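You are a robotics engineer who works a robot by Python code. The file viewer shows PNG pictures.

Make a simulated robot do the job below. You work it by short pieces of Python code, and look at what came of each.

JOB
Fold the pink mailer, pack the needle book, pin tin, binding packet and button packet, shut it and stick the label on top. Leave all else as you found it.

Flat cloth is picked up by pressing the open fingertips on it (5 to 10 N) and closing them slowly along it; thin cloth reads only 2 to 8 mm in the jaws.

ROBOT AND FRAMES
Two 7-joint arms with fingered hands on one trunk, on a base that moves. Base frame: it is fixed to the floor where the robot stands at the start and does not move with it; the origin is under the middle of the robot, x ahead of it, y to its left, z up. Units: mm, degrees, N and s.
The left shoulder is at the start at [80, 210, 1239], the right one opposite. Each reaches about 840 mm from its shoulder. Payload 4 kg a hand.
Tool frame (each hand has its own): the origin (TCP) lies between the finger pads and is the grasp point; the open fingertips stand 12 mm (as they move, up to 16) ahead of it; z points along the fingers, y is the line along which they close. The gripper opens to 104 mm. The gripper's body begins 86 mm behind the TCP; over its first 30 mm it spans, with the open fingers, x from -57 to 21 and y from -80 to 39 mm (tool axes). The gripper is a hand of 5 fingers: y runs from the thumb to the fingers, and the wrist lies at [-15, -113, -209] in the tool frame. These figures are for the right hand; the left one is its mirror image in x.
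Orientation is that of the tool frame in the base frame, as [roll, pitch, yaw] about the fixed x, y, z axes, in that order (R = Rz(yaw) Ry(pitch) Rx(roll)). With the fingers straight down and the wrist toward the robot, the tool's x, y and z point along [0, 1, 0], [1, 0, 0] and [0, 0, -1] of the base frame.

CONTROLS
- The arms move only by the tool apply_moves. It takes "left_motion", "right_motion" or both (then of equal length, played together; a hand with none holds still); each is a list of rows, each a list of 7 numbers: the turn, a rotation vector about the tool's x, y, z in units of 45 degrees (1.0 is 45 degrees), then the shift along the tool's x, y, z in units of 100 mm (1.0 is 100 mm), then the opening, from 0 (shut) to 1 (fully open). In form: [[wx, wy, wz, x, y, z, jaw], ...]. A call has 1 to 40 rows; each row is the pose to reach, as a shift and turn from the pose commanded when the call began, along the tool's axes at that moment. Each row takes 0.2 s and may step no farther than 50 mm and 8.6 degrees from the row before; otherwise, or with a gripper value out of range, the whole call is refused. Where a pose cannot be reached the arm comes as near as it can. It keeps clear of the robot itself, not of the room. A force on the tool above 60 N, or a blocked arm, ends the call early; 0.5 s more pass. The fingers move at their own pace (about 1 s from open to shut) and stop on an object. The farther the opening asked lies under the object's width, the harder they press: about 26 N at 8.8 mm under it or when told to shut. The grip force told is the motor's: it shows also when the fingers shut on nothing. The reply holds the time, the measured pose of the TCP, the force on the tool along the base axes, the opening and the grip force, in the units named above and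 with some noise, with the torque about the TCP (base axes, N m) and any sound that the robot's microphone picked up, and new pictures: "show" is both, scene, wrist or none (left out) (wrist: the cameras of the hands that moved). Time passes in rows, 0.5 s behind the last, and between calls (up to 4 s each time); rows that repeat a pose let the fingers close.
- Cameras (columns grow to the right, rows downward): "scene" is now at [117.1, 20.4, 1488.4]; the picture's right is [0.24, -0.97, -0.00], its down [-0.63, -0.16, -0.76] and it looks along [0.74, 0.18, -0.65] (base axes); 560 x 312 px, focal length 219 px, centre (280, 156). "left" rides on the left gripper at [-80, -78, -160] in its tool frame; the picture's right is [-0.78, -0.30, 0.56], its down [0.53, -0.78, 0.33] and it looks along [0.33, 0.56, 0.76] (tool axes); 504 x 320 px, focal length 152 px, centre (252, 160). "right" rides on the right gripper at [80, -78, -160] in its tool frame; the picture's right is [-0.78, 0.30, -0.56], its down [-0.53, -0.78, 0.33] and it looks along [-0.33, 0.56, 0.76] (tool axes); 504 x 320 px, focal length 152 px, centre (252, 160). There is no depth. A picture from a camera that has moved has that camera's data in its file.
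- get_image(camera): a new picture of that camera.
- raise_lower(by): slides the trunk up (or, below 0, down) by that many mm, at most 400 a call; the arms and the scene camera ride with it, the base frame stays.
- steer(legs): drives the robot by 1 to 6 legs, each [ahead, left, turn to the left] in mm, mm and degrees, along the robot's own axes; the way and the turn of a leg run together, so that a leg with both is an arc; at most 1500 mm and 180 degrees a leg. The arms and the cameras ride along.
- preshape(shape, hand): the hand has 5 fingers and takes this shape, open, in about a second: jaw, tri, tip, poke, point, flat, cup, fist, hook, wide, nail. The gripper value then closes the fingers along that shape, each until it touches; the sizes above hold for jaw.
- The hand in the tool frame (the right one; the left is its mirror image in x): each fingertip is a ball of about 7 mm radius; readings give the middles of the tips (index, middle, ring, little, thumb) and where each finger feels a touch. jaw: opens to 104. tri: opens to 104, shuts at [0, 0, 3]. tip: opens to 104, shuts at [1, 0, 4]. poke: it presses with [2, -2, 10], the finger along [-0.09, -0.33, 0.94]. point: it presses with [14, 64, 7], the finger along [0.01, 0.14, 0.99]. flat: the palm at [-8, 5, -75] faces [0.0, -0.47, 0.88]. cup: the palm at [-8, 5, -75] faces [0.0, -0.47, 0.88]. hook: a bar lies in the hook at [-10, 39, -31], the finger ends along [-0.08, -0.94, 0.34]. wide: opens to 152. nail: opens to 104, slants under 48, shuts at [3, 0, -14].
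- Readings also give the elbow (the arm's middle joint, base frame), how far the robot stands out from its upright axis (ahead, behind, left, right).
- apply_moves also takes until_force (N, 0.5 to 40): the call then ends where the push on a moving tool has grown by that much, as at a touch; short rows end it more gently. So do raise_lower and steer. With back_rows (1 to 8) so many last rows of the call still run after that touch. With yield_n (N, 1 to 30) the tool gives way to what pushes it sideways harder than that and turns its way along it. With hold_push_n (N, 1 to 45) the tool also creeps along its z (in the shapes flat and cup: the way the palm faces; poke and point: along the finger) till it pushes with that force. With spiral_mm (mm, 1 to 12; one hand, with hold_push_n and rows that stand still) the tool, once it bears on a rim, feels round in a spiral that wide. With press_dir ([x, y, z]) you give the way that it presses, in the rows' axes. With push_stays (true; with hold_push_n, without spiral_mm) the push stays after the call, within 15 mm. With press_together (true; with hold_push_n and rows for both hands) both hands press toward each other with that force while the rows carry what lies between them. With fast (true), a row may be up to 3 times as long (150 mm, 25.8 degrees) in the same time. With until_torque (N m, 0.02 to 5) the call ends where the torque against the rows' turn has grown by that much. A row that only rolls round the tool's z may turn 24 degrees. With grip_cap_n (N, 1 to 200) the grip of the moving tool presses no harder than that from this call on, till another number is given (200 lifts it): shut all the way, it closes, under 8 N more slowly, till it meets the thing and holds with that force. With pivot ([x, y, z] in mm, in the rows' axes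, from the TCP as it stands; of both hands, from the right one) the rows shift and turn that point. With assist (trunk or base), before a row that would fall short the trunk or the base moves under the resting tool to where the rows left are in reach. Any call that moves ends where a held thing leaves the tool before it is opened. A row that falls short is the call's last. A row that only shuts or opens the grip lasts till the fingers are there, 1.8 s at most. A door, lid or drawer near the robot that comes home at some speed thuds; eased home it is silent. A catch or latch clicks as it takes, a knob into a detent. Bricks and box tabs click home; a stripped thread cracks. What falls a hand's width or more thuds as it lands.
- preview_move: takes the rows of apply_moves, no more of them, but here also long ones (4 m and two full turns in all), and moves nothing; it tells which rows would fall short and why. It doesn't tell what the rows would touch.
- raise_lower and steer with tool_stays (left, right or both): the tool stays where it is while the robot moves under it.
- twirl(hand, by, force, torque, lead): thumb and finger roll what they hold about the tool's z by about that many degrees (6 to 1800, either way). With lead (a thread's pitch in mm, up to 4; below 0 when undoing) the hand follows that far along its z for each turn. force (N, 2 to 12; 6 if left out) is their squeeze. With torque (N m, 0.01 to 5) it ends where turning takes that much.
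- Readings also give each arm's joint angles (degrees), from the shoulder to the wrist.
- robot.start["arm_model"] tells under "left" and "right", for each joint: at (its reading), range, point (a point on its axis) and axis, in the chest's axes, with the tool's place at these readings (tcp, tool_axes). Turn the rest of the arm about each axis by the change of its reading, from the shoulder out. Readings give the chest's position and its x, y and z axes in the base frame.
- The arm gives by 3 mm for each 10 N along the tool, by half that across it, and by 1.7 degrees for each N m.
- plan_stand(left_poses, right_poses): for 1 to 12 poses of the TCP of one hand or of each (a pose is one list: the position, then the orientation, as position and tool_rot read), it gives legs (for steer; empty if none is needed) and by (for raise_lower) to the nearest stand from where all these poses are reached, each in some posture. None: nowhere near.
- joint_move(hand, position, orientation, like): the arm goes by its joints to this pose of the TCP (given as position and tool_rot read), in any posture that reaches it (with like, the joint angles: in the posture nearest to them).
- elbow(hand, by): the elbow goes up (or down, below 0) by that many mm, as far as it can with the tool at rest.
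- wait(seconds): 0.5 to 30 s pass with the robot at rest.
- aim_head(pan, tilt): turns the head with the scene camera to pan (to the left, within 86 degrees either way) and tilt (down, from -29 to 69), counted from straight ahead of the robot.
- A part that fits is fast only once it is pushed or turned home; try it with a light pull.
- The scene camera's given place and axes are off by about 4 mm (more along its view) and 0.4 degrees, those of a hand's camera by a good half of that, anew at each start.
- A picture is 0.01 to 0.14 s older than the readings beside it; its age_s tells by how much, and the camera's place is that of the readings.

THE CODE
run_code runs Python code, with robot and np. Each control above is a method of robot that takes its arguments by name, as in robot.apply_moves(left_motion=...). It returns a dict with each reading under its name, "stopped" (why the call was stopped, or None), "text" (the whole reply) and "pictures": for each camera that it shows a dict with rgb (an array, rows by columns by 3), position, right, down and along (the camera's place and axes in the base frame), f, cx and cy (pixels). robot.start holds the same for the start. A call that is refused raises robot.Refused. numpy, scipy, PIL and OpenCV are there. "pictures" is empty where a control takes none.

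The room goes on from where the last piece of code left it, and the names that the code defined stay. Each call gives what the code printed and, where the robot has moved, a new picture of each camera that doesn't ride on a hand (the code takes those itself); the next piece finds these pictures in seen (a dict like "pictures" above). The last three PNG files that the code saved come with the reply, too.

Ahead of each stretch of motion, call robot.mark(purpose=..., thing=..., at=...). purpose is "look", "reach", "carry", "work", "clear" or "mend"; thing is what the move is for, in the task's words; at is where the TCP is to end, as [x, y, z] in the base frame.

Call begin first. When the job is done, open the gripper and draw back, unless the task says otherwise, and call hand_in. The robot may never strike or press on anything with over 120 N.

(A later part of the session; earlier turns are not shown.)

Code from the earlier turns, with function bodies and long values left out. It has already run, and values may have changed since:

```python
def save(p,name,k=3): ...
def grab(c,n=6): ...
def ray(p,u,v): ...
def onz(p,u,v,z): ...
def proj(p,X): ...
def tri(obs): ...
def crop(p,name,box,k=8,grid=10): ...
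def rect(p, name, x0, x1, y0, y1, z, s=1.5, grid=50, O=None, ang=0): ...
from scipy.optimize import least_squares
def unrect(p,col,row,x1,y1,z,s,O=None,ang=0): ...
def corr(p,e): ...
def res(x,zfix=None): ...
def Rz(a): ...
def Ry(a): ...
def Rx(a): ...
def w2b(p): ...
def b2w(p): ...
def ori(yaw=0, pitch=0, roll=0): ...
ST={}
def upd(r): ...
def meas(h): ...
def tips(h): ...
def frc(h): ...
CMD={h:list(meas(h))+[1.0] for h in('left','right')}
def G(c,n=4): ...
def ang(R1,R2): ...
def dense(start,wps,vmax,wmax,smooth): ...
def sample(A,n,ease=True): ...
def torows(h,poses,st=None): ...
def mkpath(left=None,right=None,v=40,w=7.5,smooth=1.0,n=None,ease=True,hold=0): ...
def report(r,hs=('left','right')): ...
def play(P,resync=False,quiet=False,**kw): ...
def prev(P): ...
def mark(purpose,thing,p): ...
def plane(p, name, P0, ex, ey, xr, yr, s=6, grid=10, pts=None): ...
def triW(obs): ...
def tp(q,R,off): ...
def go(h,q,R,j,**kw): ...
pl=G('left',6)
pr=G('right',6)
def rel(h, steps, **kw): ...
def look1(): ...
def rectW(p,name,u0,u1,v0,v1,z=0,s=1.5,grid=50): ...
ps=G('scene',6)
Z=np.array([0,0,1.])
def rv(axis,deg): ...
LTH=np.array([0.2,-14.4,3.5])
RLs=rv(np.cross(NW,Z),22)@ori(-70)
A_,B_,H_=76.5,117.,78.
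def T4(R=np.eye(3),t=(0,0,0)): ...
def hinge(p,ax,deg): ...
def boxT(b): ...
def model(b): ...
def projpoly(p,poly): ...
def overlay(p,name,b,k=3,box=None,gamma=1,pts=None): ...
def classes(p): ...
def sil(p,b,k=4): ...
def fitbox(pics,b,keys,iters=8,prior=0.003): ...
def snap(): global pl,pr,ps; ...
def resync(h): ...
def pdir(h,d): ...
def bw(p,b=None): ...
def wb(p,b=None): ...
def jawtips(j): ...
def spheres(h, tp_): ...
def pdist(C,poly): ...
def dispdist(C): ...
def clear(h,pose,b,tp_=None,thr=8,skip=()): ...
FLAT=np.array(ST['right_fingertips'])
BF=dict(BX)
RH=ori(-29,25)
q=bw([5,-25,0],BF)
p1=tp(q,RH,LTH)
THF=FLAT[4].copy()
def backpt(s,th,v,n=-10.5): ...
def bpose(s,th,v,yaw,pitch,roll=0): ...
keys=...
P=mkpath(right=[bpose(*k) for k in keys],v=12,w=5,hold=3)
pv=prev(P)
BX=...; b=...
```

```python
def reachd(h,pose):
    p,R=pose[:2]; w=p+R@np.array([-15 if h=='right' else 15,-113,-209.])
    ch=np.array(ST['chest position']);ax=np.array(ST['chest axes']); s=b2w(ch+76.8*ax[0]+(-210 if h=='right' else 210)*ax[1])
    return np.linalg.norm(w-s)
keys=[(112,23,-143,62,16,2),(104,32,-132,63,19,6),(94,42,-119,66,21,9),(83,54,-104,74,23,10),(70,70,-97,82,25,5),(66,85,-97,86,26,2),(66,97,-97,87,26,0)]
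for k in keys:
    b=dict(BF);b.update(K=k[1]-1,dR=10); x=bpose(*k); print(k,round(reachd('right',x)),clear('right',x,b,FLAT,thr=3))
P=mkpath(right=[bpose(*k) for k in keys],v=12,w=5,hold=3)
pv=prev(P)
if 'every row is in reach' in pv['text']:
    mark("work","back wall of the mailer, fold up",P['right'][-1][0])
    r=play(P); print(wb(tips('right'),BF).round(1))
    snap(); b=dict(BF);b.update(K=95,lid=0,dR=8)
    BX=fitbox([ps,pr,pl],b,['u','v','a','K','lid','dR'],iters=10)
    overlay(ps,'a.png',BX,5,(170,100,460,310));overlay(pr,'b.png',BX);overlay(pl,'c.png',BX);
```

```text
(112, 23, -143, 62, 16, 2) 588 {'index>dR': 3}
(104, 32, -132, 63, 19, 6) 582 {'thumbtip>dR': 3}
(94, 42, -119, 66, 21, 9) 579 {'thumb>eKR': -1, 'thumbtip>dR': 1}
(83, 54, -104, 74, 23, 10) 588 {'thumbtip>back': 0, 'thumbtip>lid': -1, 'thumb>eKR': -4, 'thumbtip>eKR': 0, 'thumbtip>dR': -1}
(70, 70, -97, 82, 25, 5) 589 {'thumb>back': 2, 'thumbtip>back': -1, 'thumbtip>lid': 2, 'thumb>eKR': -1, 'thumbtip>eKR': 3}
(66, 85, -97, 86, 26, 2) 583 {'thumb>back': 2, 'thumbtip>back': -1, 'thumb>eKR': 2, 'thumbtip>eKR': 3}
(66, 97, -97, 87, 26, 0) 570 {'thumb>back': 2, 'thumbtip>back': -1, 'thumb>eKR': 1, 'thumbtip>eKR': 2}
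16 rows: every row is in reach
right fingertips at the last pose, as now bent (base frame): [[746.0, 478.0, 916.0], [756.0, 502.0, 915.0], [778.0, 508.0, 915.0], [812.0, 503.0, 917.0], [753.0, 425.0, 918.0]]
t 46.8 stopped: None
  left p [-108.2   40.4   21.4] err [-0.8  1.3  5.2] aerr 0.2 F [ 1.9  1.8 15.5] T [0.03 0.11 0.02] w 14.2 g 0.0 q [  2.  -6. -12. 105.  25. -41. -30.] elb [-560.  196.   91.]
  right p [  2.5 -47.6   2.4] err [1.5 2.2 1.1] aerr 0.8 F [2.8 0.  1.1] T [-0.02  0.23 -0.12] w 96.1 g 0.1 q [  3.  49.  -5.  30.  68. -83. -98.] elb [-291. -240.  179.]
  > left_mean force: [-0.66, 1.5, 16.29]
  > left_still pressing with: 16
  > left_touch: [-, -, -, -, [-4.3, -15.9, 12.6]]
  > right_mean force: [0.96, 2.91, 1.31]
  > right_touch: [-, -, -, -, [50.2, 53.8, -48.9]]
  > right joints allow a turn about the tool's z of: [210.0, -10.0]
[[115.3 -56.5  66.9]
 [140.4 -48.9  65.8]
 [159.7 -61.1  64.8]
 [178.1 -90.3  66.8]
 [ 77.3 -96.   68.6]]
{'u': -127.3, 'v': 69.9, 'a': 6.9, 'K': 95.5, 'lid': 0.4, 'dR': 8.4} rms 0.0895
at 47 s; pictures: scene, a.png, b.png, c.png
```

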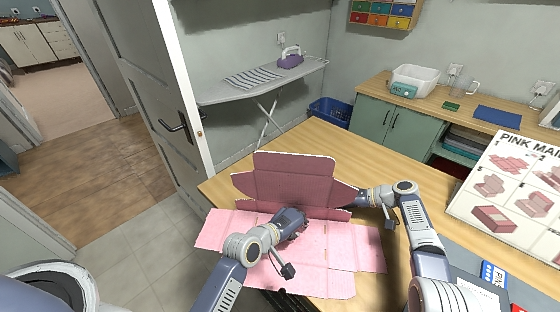

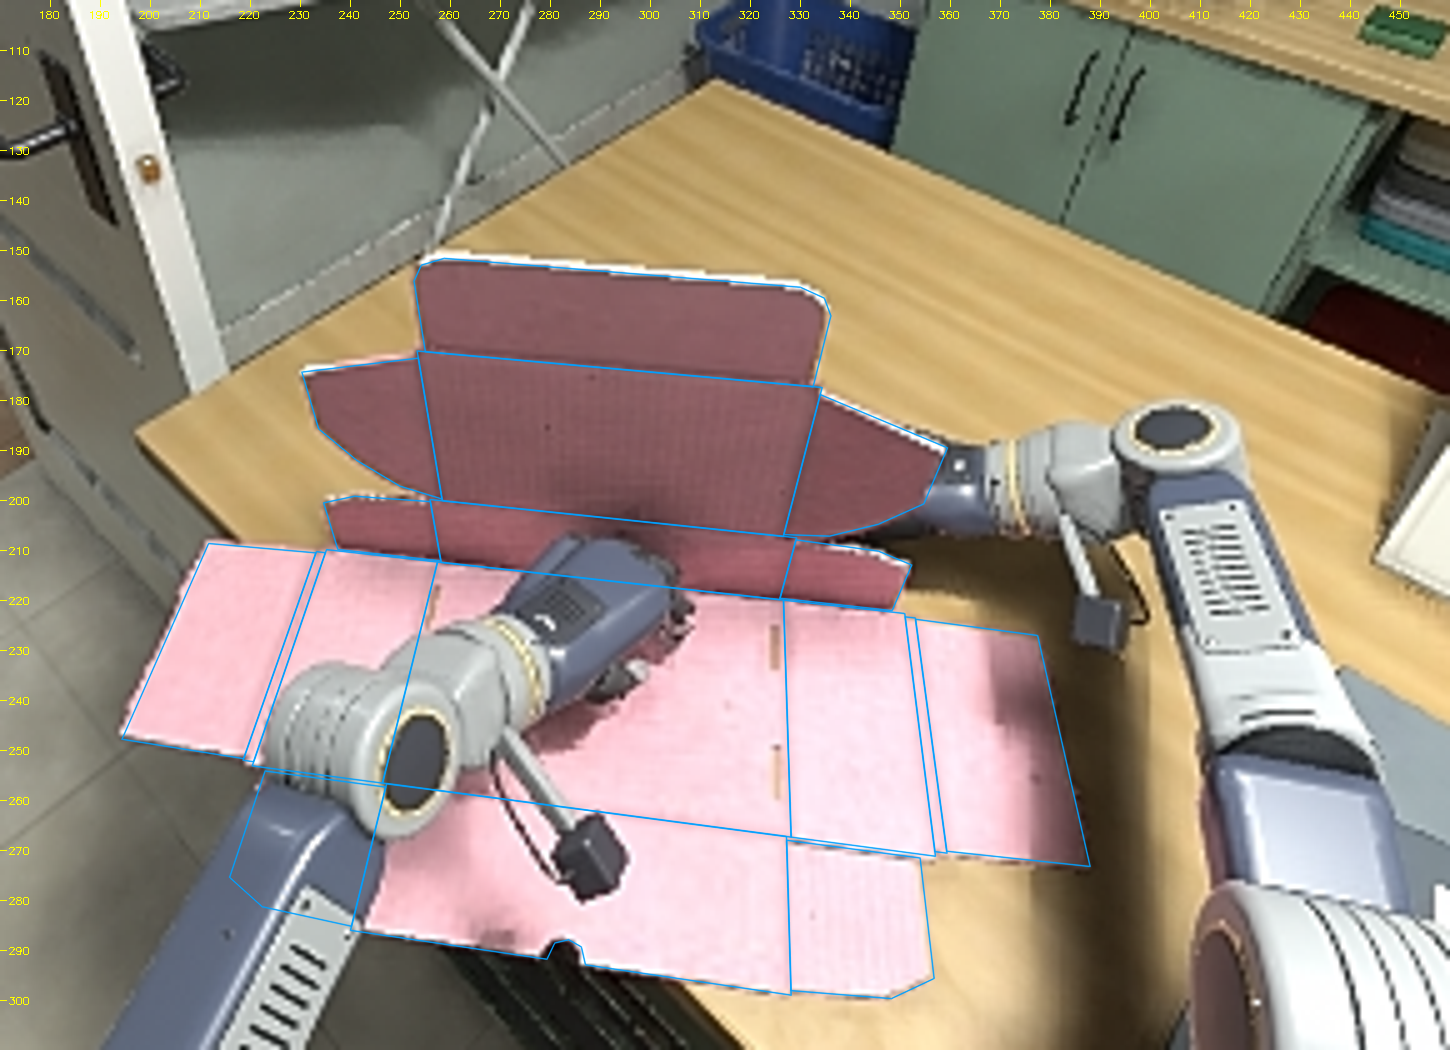

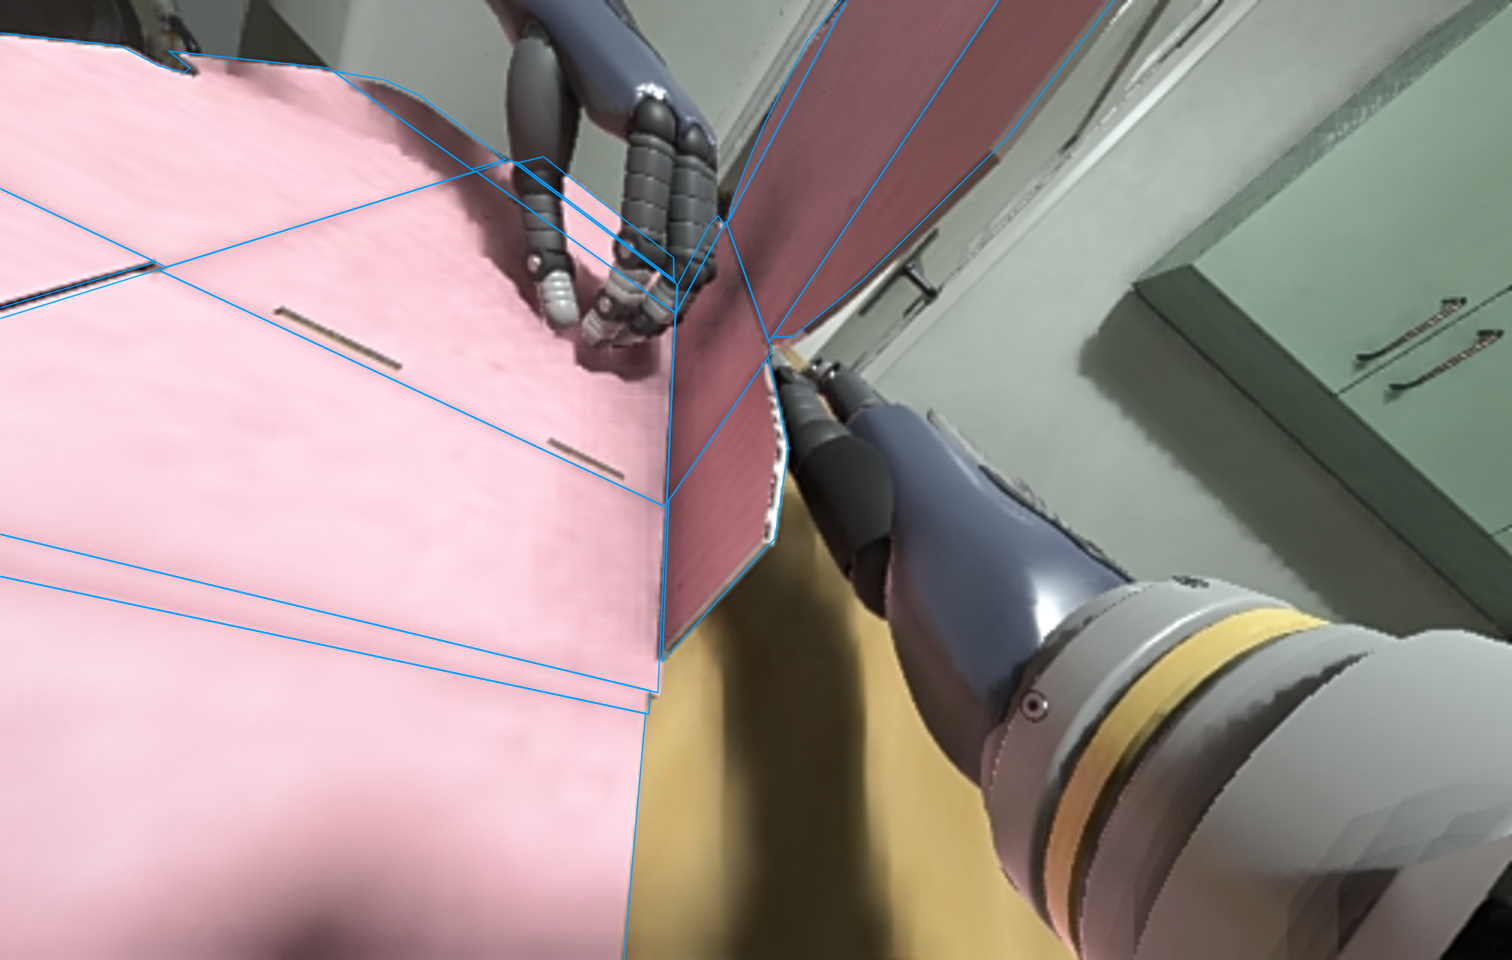

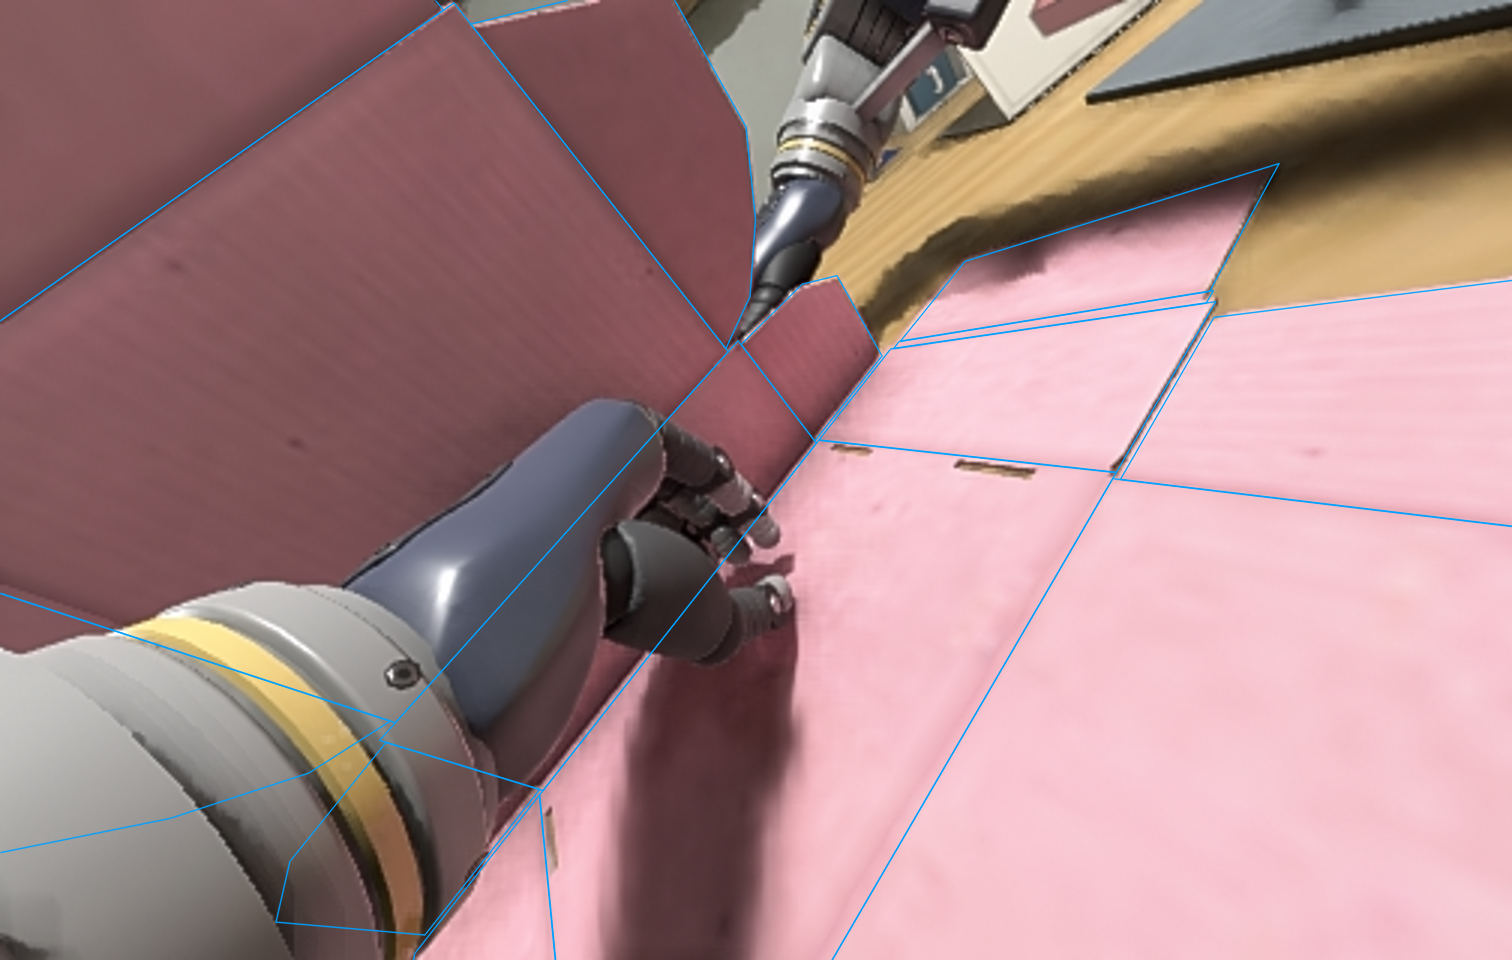

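```python
BF.update(u=BX['u'],v=BX['v'],a=BX['a'])
keys=[(64,84,-108,86,25,0),(56,72,-150,82,22,0)]
P=mkpath(right=[bpose(*k) for k in keys],v=16,w=5)
mark("reach","right back ear of the mailer",P['right'][-1][0])
r=play(P); print(wb(tips('right'),BF).round(1))
snap(); b=dict(BX);b.update(K=84)
BX=fitbox([ps,pr,pl],b,['u','v','a','K','lid','dR','eKR'],iters=10)
overlay(ps,'a.png',BX,5,(170,100,460,310));overlay(pr,'b.png',BX);
```

```text
t 48.5 stopped: None
  left p [-108.    40.1   21.2] err [-0.6  1.   5. ] aerr 0.3 F [ 0.2  1.4 16. ] T [ 0.08  0.14 -0.01] w 15.8 g 0.0 q [  2.  -6. -12. 105.  25. -41. -30.] elb [-560.  196.   91.]
  right p [  29.2 -105.4  -14.1] err [ 1.1  1.7 -0.9] aerr 0.6 F [1.9 0.6 0.1] T [-0.02  0.13 -0.09] w 96.1 g 0.1 q [   8.   55.   -6.   19.   66.  -80. -102.] elb [-274. -261.  199.]
  > left_still pressing with: 16
  > left_touch: [-, -, -, -, [-4.7, -16.7, 12.7]]
  > right_touch: [-, -, -, -, [51.6, 54.0, -51.7]]
  > right joints allow a turn about the tool's z of: [190.0, 0.0]
[[ 142.8 -113.4   44.9]
 [ 168.4 -108.1   42.9]
 [ 186.6 -122.    42.5]
 [ 202.5 -152.5   46.3]
 [ 101.4 -150.1   49.8]]
{'u': -126.3, 'v': 68.7, 'a': 6.4, 'K': 57.4, 'lid': 14.5, 'dR': 12.0, 'eKR': 15.8} rms 0.1008
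at 49 s; pictures: scene, a.png, b.png
```

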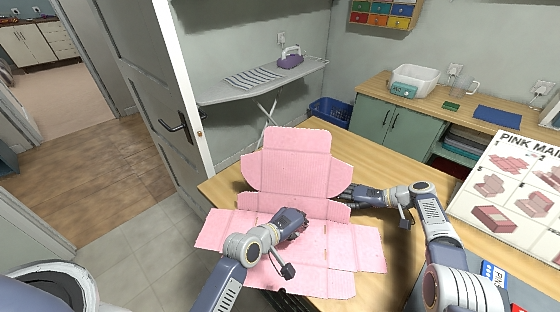

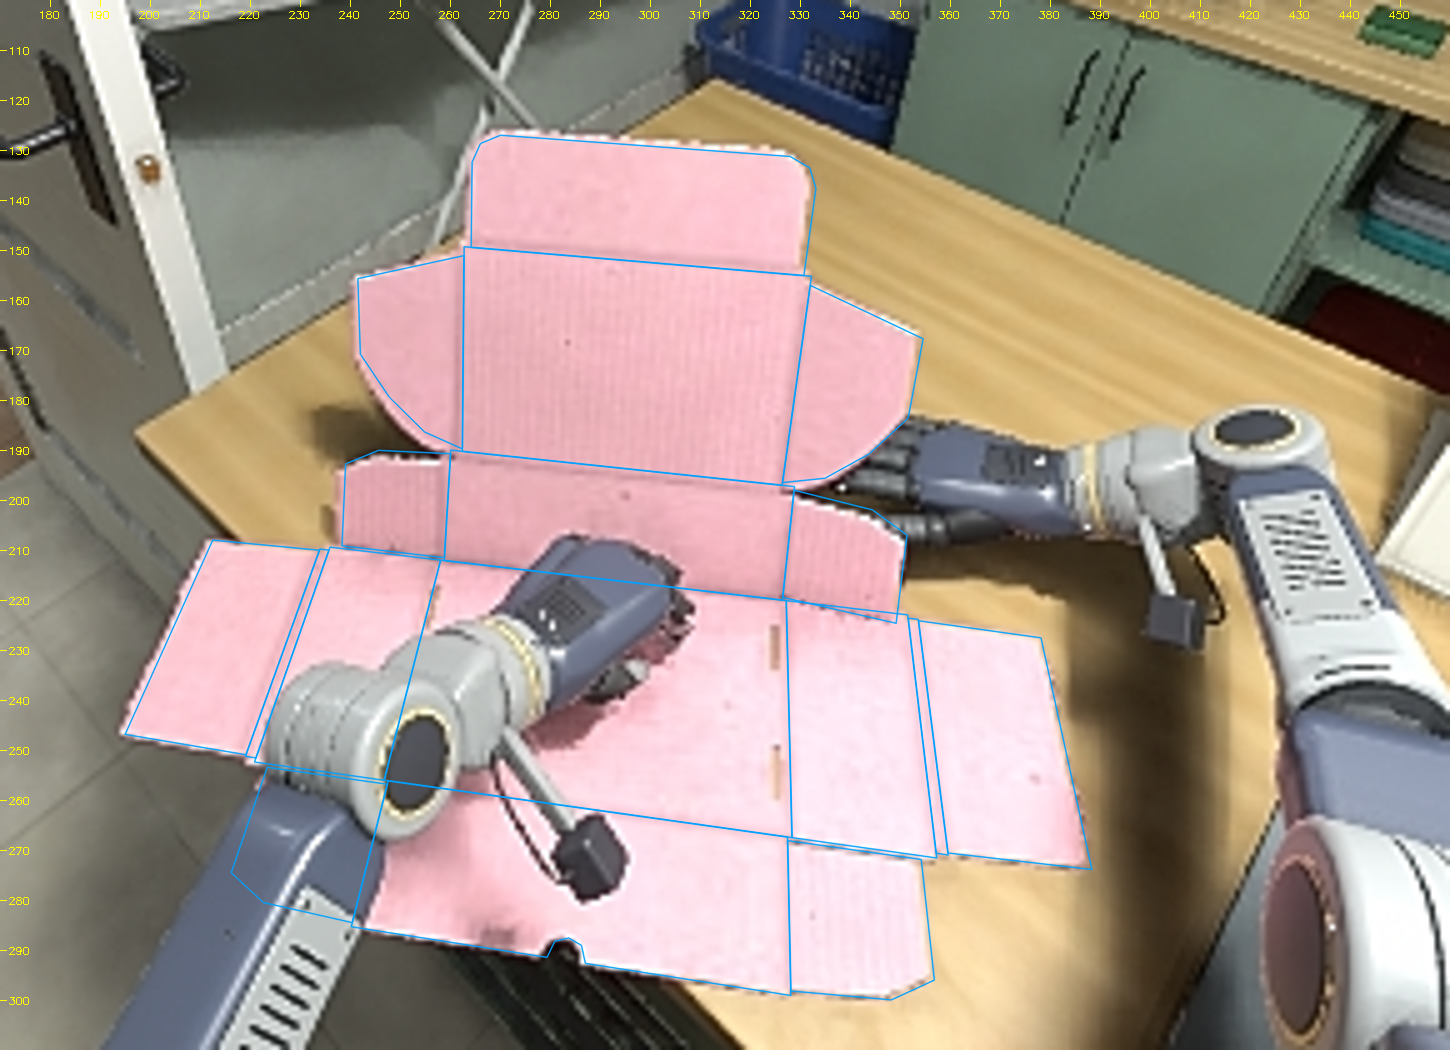

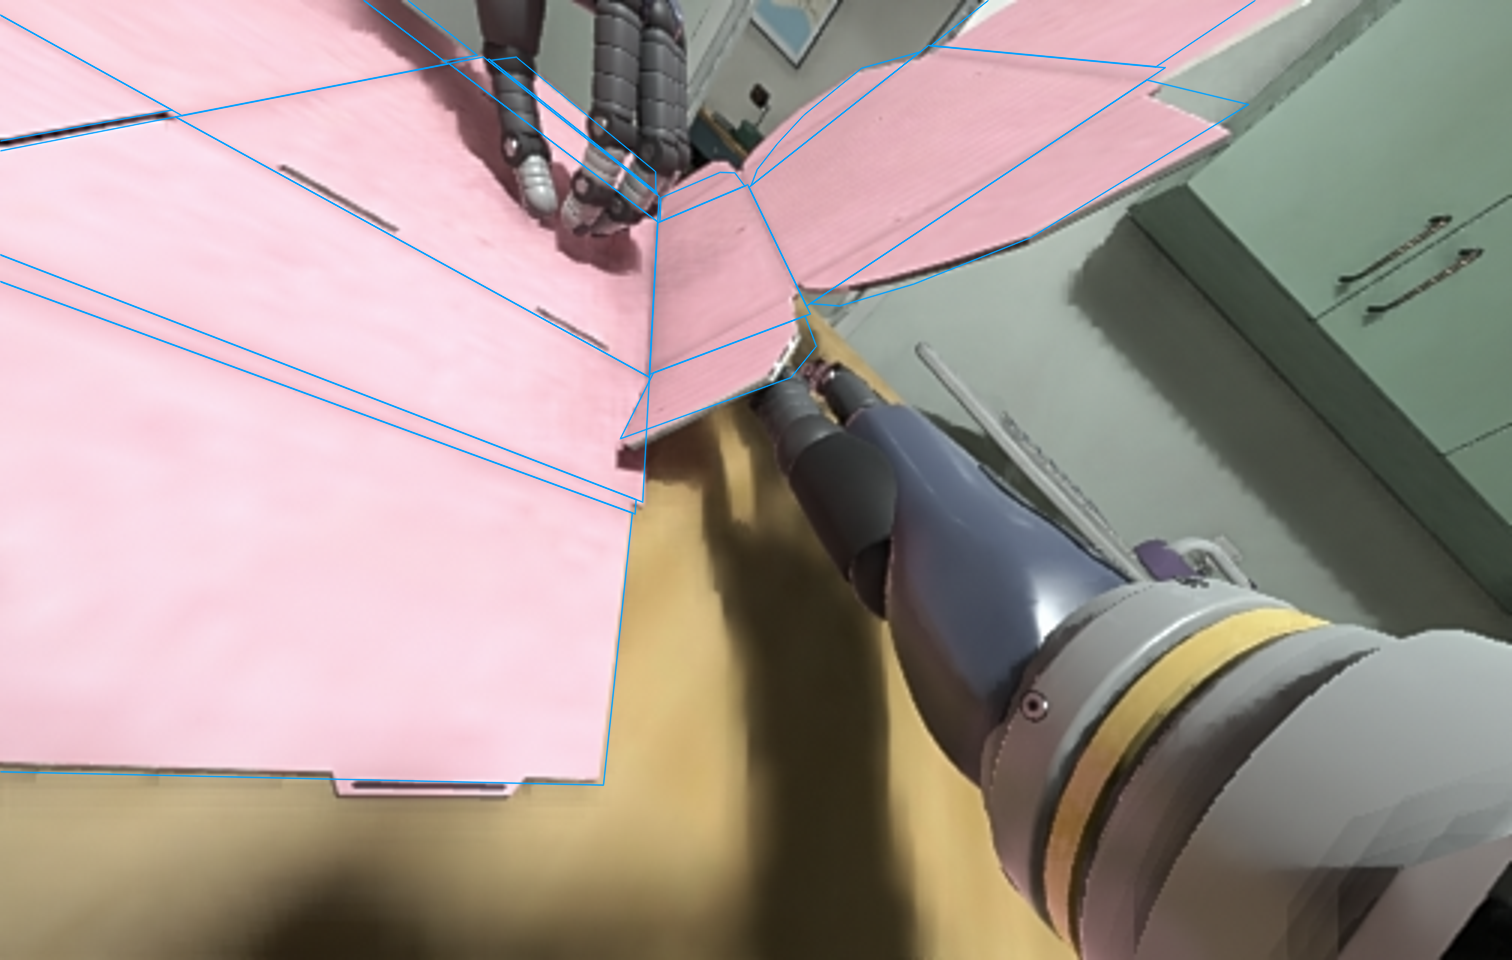

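```python
def fitpts(obs,b,keys,w=0.02):
    b=dict(b); x0=np.array([b[k] for k in keys],float)
    def f(x):
        bb=dict(b);bb.update(zip(keys,x)); m=model(bb)
        return np.concatenate([proj(p,w2b(m[n][i]))-np.array(uv) for p,n,i,uv in obs]+[w*(x-x0)])
    s=least_squares(f,x0,loss='soft_l1'); b.update(zip(keys,[float(v) for v in s.x]))
    print({k:round(b[k],1) for k in keys},'res',s.fun[:2*len(obs)].round(1)); return b
d3=lambda u,v:(u/3,v/3)
b=dict(BX);b.update(K=66,lid=0)
BX=fitpts([(pr,'lid',0,d3(797,290)),(pr,'lid',1,d3(1146,91)),(pr,'lid',2,d3(930,45)),(pr,'dR',2,d3(1231,134)),(pr,'dR',3,d3(1028,243)),(pr,'eKR',4,d3(618,447)),(pr,'eKR',3,d3(772,381)),
 (ps,'dR',2,(170+922/5,100+339/5)),(ps,'dL',2,(170+353/5,100+274/5))],b,['K','lid','dR','eKR'])
r=robot.wait(seconds=3); upd(r); report(r)
```

```text
{'K': 62.7, 'lid': 3.4, 'dR': 8.8, 'eKR': 13.3} res [ 1.5  0.4  6.7 -0.6  0.7  4.   7.5  0.1  4.5 -0.1  0.7  0.2  3.7 -2.3
 -0.  -1.9  1.3 -0. ]
t 51.6 stopped: None
  left p [-108.2   40.1   21.2] err [-0.8  1.   5. ] aerr 0.2 F [ 0.7  1.2 16.4] T [ 0.04  0.18 -0.02] w 15.0 g 0.0 q [  2.  -6. -12. 105.  25. -41. -30.] elb [-560.  196.   91.]
  right p [  28.9 -105.8  -14.1] err [ 0.9  1.3 -0.9] aerr 0.6 F [ 1.9 -0.4 -0.1] T [0.01 0.03 0.  ] w 96.1 g 0.1 q [   8.   55.   -6.   19.   66.  -80. -103.] elb [-274. -261.  199.]
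  > left_mean force: [-0.59, 1.29, 15.75]
  > left_still pressing with: 16
  > left_touch: [-, -, -, -, [-4.2, -16.2, 11.8]]
  > right_mean force: [0.94, 0.41, -1.27]
  > right_touch: [-, -, -, -, [43.3, 58.4, -52.0]]
at 52 s; pictures: scene
```

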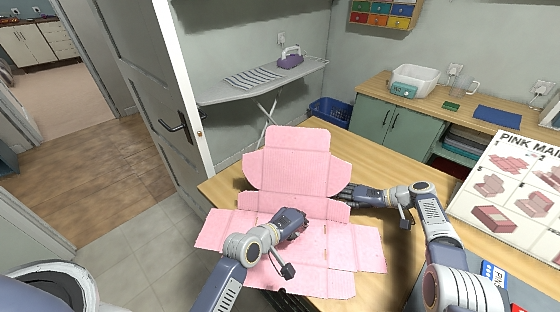

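```python
resync('left')
RH2=ori(-42,45); q=bw([-57,-60,0],BF); q[2]=17
p1=tp(q,RH2,LTH)
for K in (135,145,150):
    b=dict(BF);b.update(K=K,lid=3,dR=8); print(K,clear('left',(p1-[0,0,4],RH2,0.12),b,thr=12,skip=['bottom']))
PL=mkpath(left=[(CMD['left'][0]+[-3,0,20],RH,0.12),(p1+[6,3,12],RH2,0.12),(p1,RH2,0.12)],v=25)
prev(PL)
PR=mkpath(right=[bpose(62,56,-130,74,21,4),bpose(67,54,-101,73,22,5)],v=20)
prev(PR)
keys=[(67,70,-98,82,25,4),(66,90,-97,87,26,0),(66,110,-97,90,26,0),(66,125,-97,92,25,0),(66,138,-97,93,24,0)]
for k in keys:
    b=dict(BF);b.update(K=k[1]-1,dR=8); x=bpose(*k); print(k,round(reachd('right',x)),clear('right',x,b,FLAT,thr=3))
```

```text
135 {'thumb>front': 9, 'thumbtip>front': 9, 'ring>lid': 8, 'little>lid': 6, 'palm>lid': 10, 'thumb>table': 11, 'thumbtip>table': 5}
145 {'thumb>front': 9, 'thumbtip>front': 9, 'index>lid': -6, 'middle>lid': -9, 'ring>lid': -8, 'ringtip>lid': 12, 'little>lid': -8, 'littletip>lid': 3, 'palm>lid': -14, 'wrist>lid': 9, 'wrist>tuck': 10, 'thumb>table': 11, 'thumbtip>table': 5}
150 {'thumb>front': 9, 'thumbtip>front': 9, 'index>lid': -7, 'middle>lid': -6, 'middletip>lid': 10, 'ring>lid': -6, 'ringtip>lid': 2, 'little>lid': -4, 'littletip>lid': -7, 'thumb>lid': 6, 'palm>lid': -15, 'wrist>lid': -10, 'palm>tuck': 6, 'wrist>tuck': -10, 'wrist>dL': 9, 'thumb>table': 11, 'thumbtip>table': 5}
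6 rows: every row is in reach
left fingertips at the last pose, as now bent (base frame): [[654.0, 338.0, 880.0], [655.0, 355.0, 880.0], [652.0, 371.0, 883.0], [645.0, 386.0, 893.0], [634.0, 343.0, 862.0]]
5 rows: every row is in reach
right fingertips at the last pose, as now bent (base frame): [[790.0, 510.0, 892.0], [806.0, 530.0, 888.0], [828.0, 531.0, 887.0], [860.0, 518.0, 889.0], [789.0, 461.0, 900.0]]
(67, 70, -98, 82, 25, 4) 587 {'thumb>back': 3, 'thumbtip>back': -1, 'thumb>eKR': -2, 'thumbtip>eKR': 2}
(66, 90, -97, 87, 26, 0) 577 {'thumb>back': 2, 'thumbtip>back': -1, 'thumb>eKR': 2, 'thumbtip>eKR': 3}
(66, 110, -97, 90, 26, 0) 567 {'thumb>back': 1, 'thumbtip>back': -1, 'thumb>eKR': 0, 'thumbtip>eKR': 2}
(66, 125, -97, 92, 25, 0) 560 {'thumb>back': 0, 'thumbtip>back': -1, 'thumb>eKR': -1, 'thumbtip>eKR': 1}
(66, 138, -97, 93, 24, 0) 554 {'thumb>back': -1, 'thumbtip>back': -2, 'thumb>eKR': -2, 'thumbtip>eKR': 1}
at 52 s; pictures: scene
```

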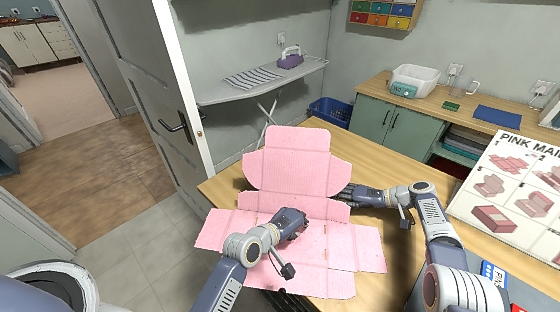

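```python
RH2=ori(-42,52); q=bw([-57,-60,0],BF); q[2]=17
p1=tp(q,RH2,LTH)
mark("reach","back wall of the mailer",PR['right'][-1][0])
r=play(PR,quiet=True)
resync('left')
PL=mkpath(left=[(CMD['left'][0]+[-3,0,22],RH,0.12),(p1+[6,3,14],RH2,0.12),(p1,RH2,0.12)],v=25)
mark("reach","bottom of the mailer, to hold it down",p1)
r=play(PL,quiet=True)
r=play({'left':[CMD['left']]*5},hold_push_n=16,push_stays=True,press_dir=pdir('left',-Z))
print(wb(tips('left'),BF).round(1))
snap(); b=dict(BX);b.update(K=50,lid=0,eKR=3)
BX=fitbox([ps],b,['u','v','a','K'],iters=10)
overlay(ps,'a.png',BX,5,(170,100,460,310));overlay(pr,'b.png',BX);
```

```text
t 56.6 stopped: None
  left p [-174.4    1.1   16.7] err [-1.6  1.6  3.5] aerr 0.0 F [-3.   3.6 15.1] T [ 0.05  0.13 -0.01] w 12.6 g 0.0 q [  -0.  -21.   -5.   96.  106.  -39. -113.] elb [-634.  197.  116.]
  right p [ 32.  -57.7 -18.3] err [1.7 1.4 0.1] aerr 0.4 F [-0.2  0.3  0. ] T [ 0.01  0.04 -0.03] w 96.1 g 0.0 q [  3.  49.  -4.  29.  65. -72. -88.] elb [-297. -241.  175.]
  > left_mean force: [-3.56, 0.31, 9.29]
  > left_still pressing with: 16
  > left_touch: [-, -, -, -, [-4.2, -15.6, 4.6]]
  > right_mean force: [0.26, 0.13, -0.27]
  > right_touch: [-, -, -, -, [40.4, 40.1, -63.8]]
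  > left joints allow a turn about the tool's z of: [150.0, -50.0]
[[-52.1 -75.4  22.6]
 [-38.9 -64.1  24.4]
 [-29.4 -52.   26.4]
 [-22.9 -34.9  35.3]
 [-56.8 -60.3   9.1]]
{'u': -143.6, 'v': 75.5, 'a': 1.0, 'K': 40.8} rms 0.0837
at 57 s; pictures: scene, a.png, b.png
```

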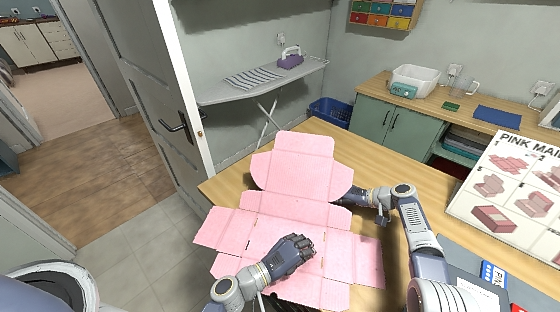

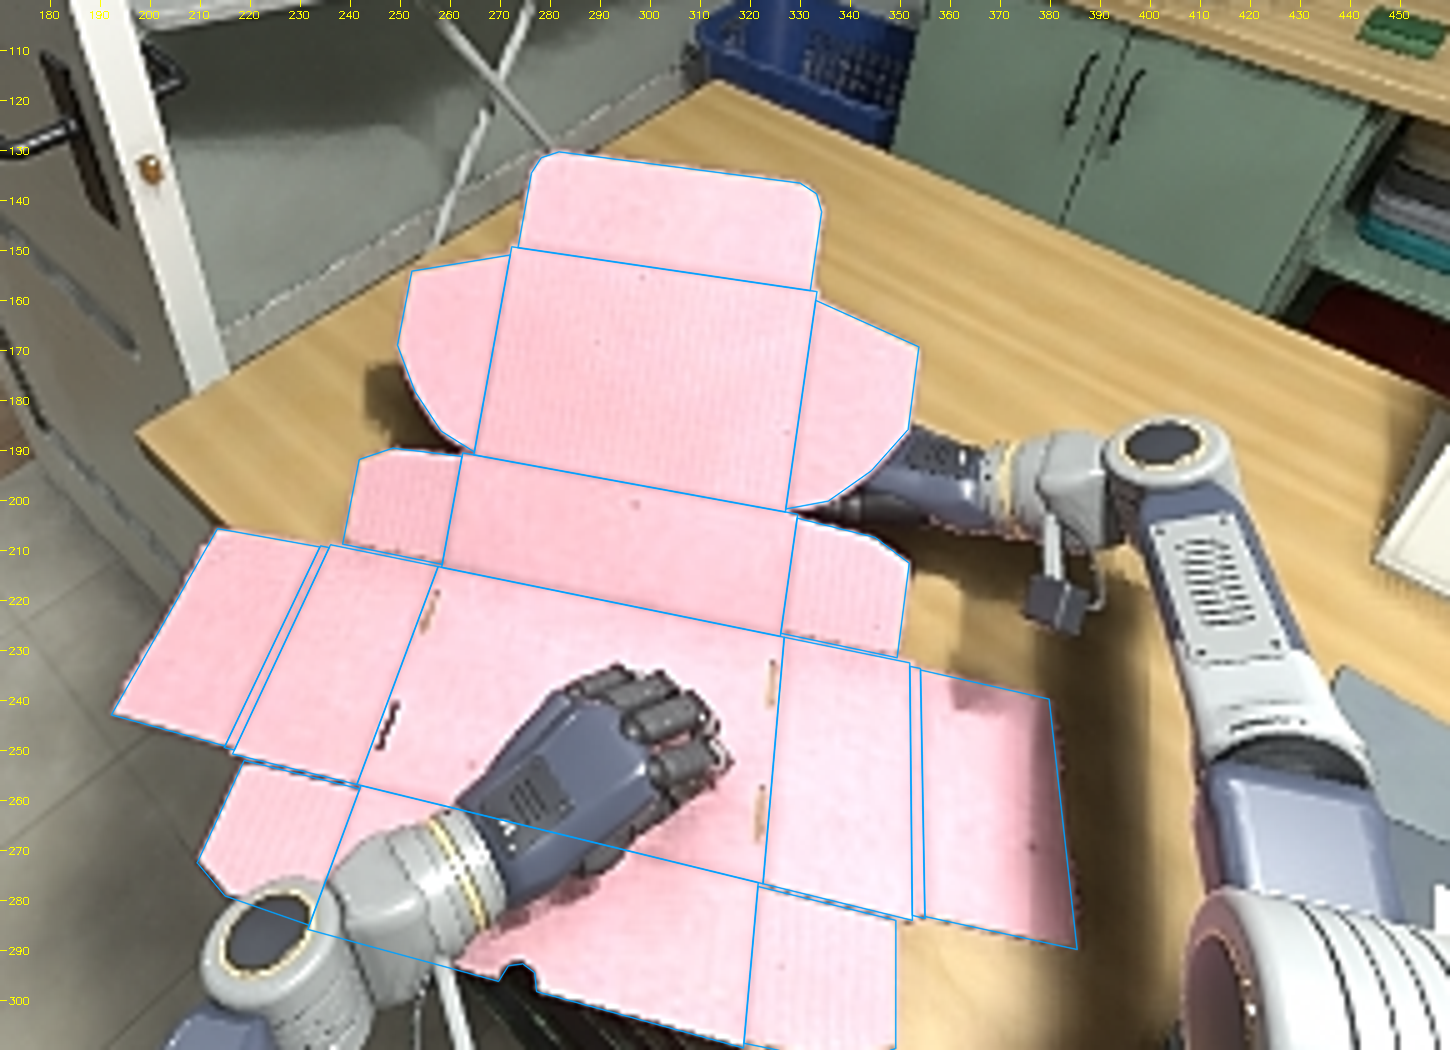

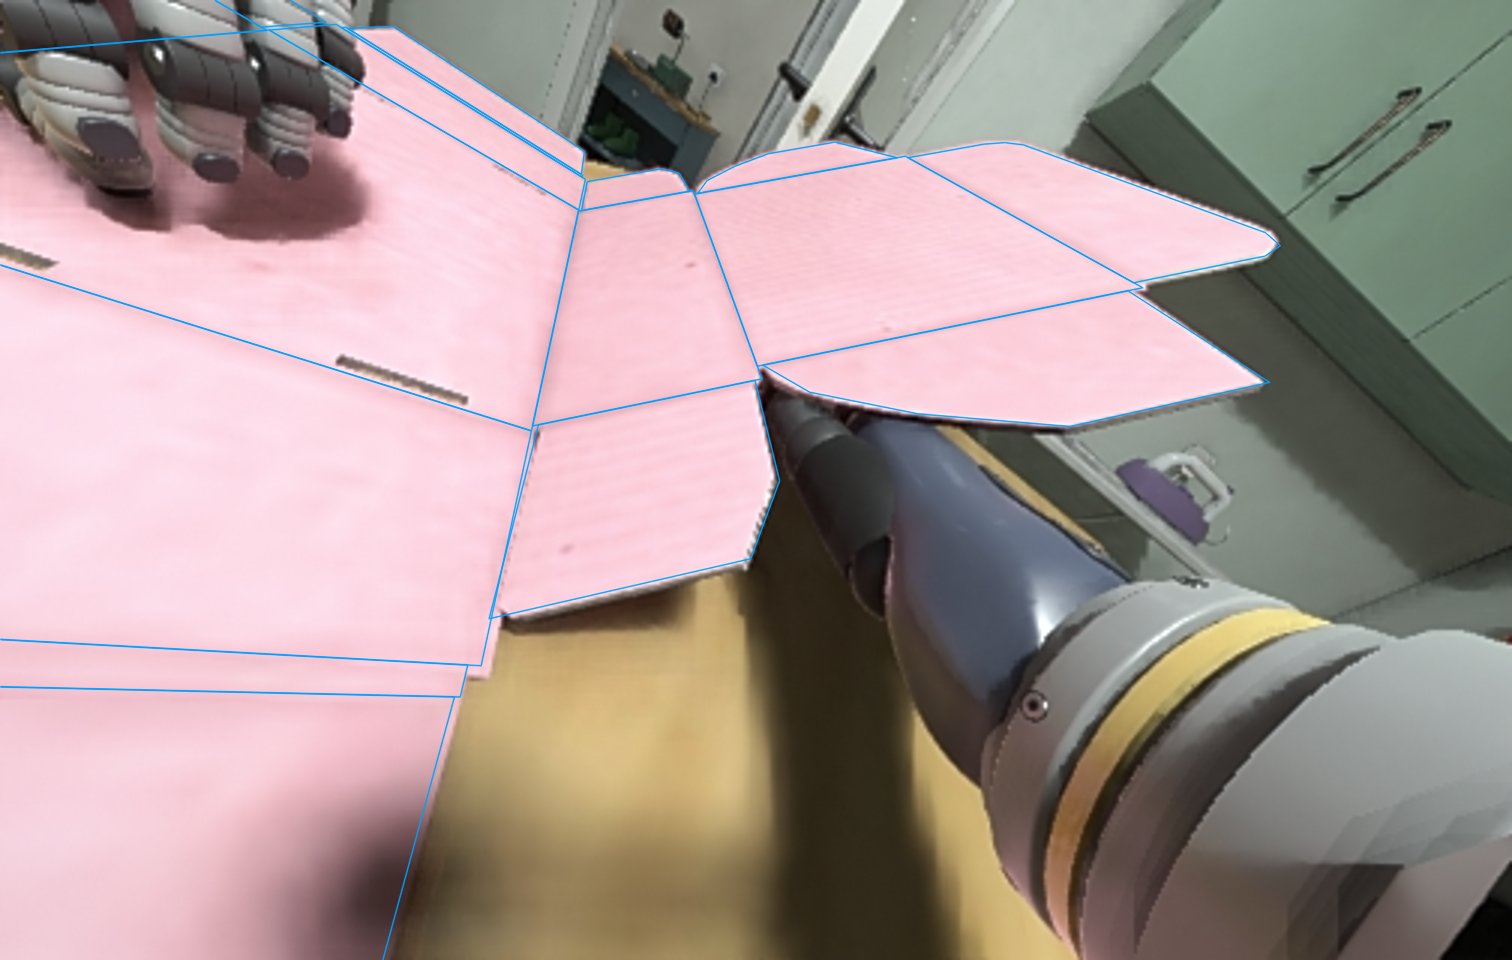

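```python
BF.update(u=BX['u'],v=BX['v'],a=BX['a'])
resync('left')
q=bw([-62,-75,0],BF); q[2]=14
p1=tp(q,RH2,LTH)
PL=mkpath(left=[(CMD['left'][0]+[-2,0,16],RH2,0.12),(p1+[2,0,7],RH2,0.12),(p1,RH2,0.12)],v=16)
mark("mend","bottom of the mailer, to hold it down",p1)
r=play(PL,quiet=True)
r=play({'left':[CMD['left']]*4},hold_push_n=18,push_stays=True,press_dir=pdir('left',-Z),quiet=True)
print(wb(tips('left'),BF).round(1))
snap(); BX=fitbox([ps],BX,['u','v','a','K'],iters=6); BF.update(u=BX['u'],v=BX['v'],a=BX['a'])
keys=[(68,56,-99,72,23,5),(67,72,-97,80,25,3),(66,90,-97,84,26,0),(66,110,-97,87,26,0),(66,125,-97,89,25,0),(66,139,-97,91,24,0)]
for k in keys:
    b=dict(BF);b.update(K=k[1]-1,dR=6); x=bpose(*k); print(k,round(reachd('right',x)),clear('right',x,b,FLAT,thr=3),clear('left',list(meas('left'))+[.12],b,thr=8,skip=['bottom','front']))
P=mkpath(right=[bpose(*k) for k in keys],v=12,w=5,hold=3)
pv=prev(P)
if 'every row is in reach' in pv['text']:
    mark("work","back wall of the mailer, fold past upright",P['right'][-1][0])
    r=play(P); print(wb(tips('right'),BF).round(1))
    snap(); b=dict(BF);b.update(K=137,lid=0,dR=6)
    overlay(ps,'a.png',b,5,(170,130,460,312));overlay(pr,'b.png',b)
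```

```text
[[-54.1 -90.1  27.1]
 [-42.2 -77.6  28.9]
 [-34.  -64.5  30.9]
 [-29.3 -46.9  39.9]
 [-62.8 -75.1   9.4]]
{'u': -157.5, 'v': 73.6, 'a': -0.6, 'K': 34.1} rms 0.0854
(68, 56, -99, 72, 23, 5) 532 {'thumbtip>back': -1, 'thumb>eKR': -5, 'thumbtip>eKR': 2} {'thumb>table': 3, 'thumbtip>table': -1}
(67, 72, -97, 80, 25, 3) 540 {'thumbtip>back': -1} {'thumb>table': 3, 'thumbtip>table': -1}
(66, 90, -97, 84, 26, 0) 531 {'thumbtip>back': -1} {'thumb>table': 3, 'thumbtip>table': -1}
(66, 110, -97, 87, 26, 0) 521 {'thumb>back': 2, 'thumbtip>back': -1, 'thumb>eKR': 2, 'thumbtip>eKR': 3} {'thumb>table': 3, 'thumbtip>table': -1}
(66, 125, -97, 89, 25, 0) 514 {'thumb>back': 1, 'thumbtip>back': -1, 'thumb>eKR': 0, 'thumbtip>eKR': 2} {'thumb>table': 3, 'thumbtip>table': -1}
(66, 139, -97, 91, 24, 0) 511 {'thumb>back': 0, 'thumbtip>back': -1, 'thumb>eKR': -1, 'thumbtip>eKR': 1} {'thumb>table': 3, 'thumbtip>table': -1}
16 rows: every row is in reach
right fingertips at the last pose, as now bent (base frame): [[682.0, 413.0, 899.0], [691.0, 437.0, 898.0], [712.0, 445.0, 898.0], [746.0, 442.0, 901.0], [693.0, 360.0, 903.0]]
t 63.2 stopped: None
  left p [-200.1   -3.5   24.6] err [-1.   1.7  6.6] aerr 0.3 F [-0.1  2.  18.8] T [ 0.07  0.13 -0.03] w 13.4 g 0.0 q [   1.  -26.   -6.   99.  107.  -39. -116.] elb [-659.  191.  127.]
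  right p [-84.8 -55.6 -12.1] err [0.2 0.6 1.1] aerr 0.8 F [ 2.8 -0.4  3. ] T [ 0.13  0.29 -0.1 ] w 96.1 g 0.0 q [  8.  32. -11.  56.  67. -89. -92.] elb [-367. -251.  124.]
  > left_mean force: [-1.33, 0.98, 18.72]
  > left_still pressing with: 18
  > left_touch: [-, -, -, -, [-2.8, -19.7, 7.7]]
  > right_mean force: [2.05, 1.96, 2.32]
  > right_touch: [-, -, -, -, [45.1, 59.8, -40.1]]
  > right joints allow a turn about the tool's z of: [270.0, -90.0]
[[ 60.1 -52.2  49.9]
 [ 83.2 -39.7  48.3]
 [104.6 -47.8  47.6]
 [128.5 -72.8  50.3]
 [ 35.9 -97.5  54.3]]
at 63 s; pictures: scene, a.png, b.png
```

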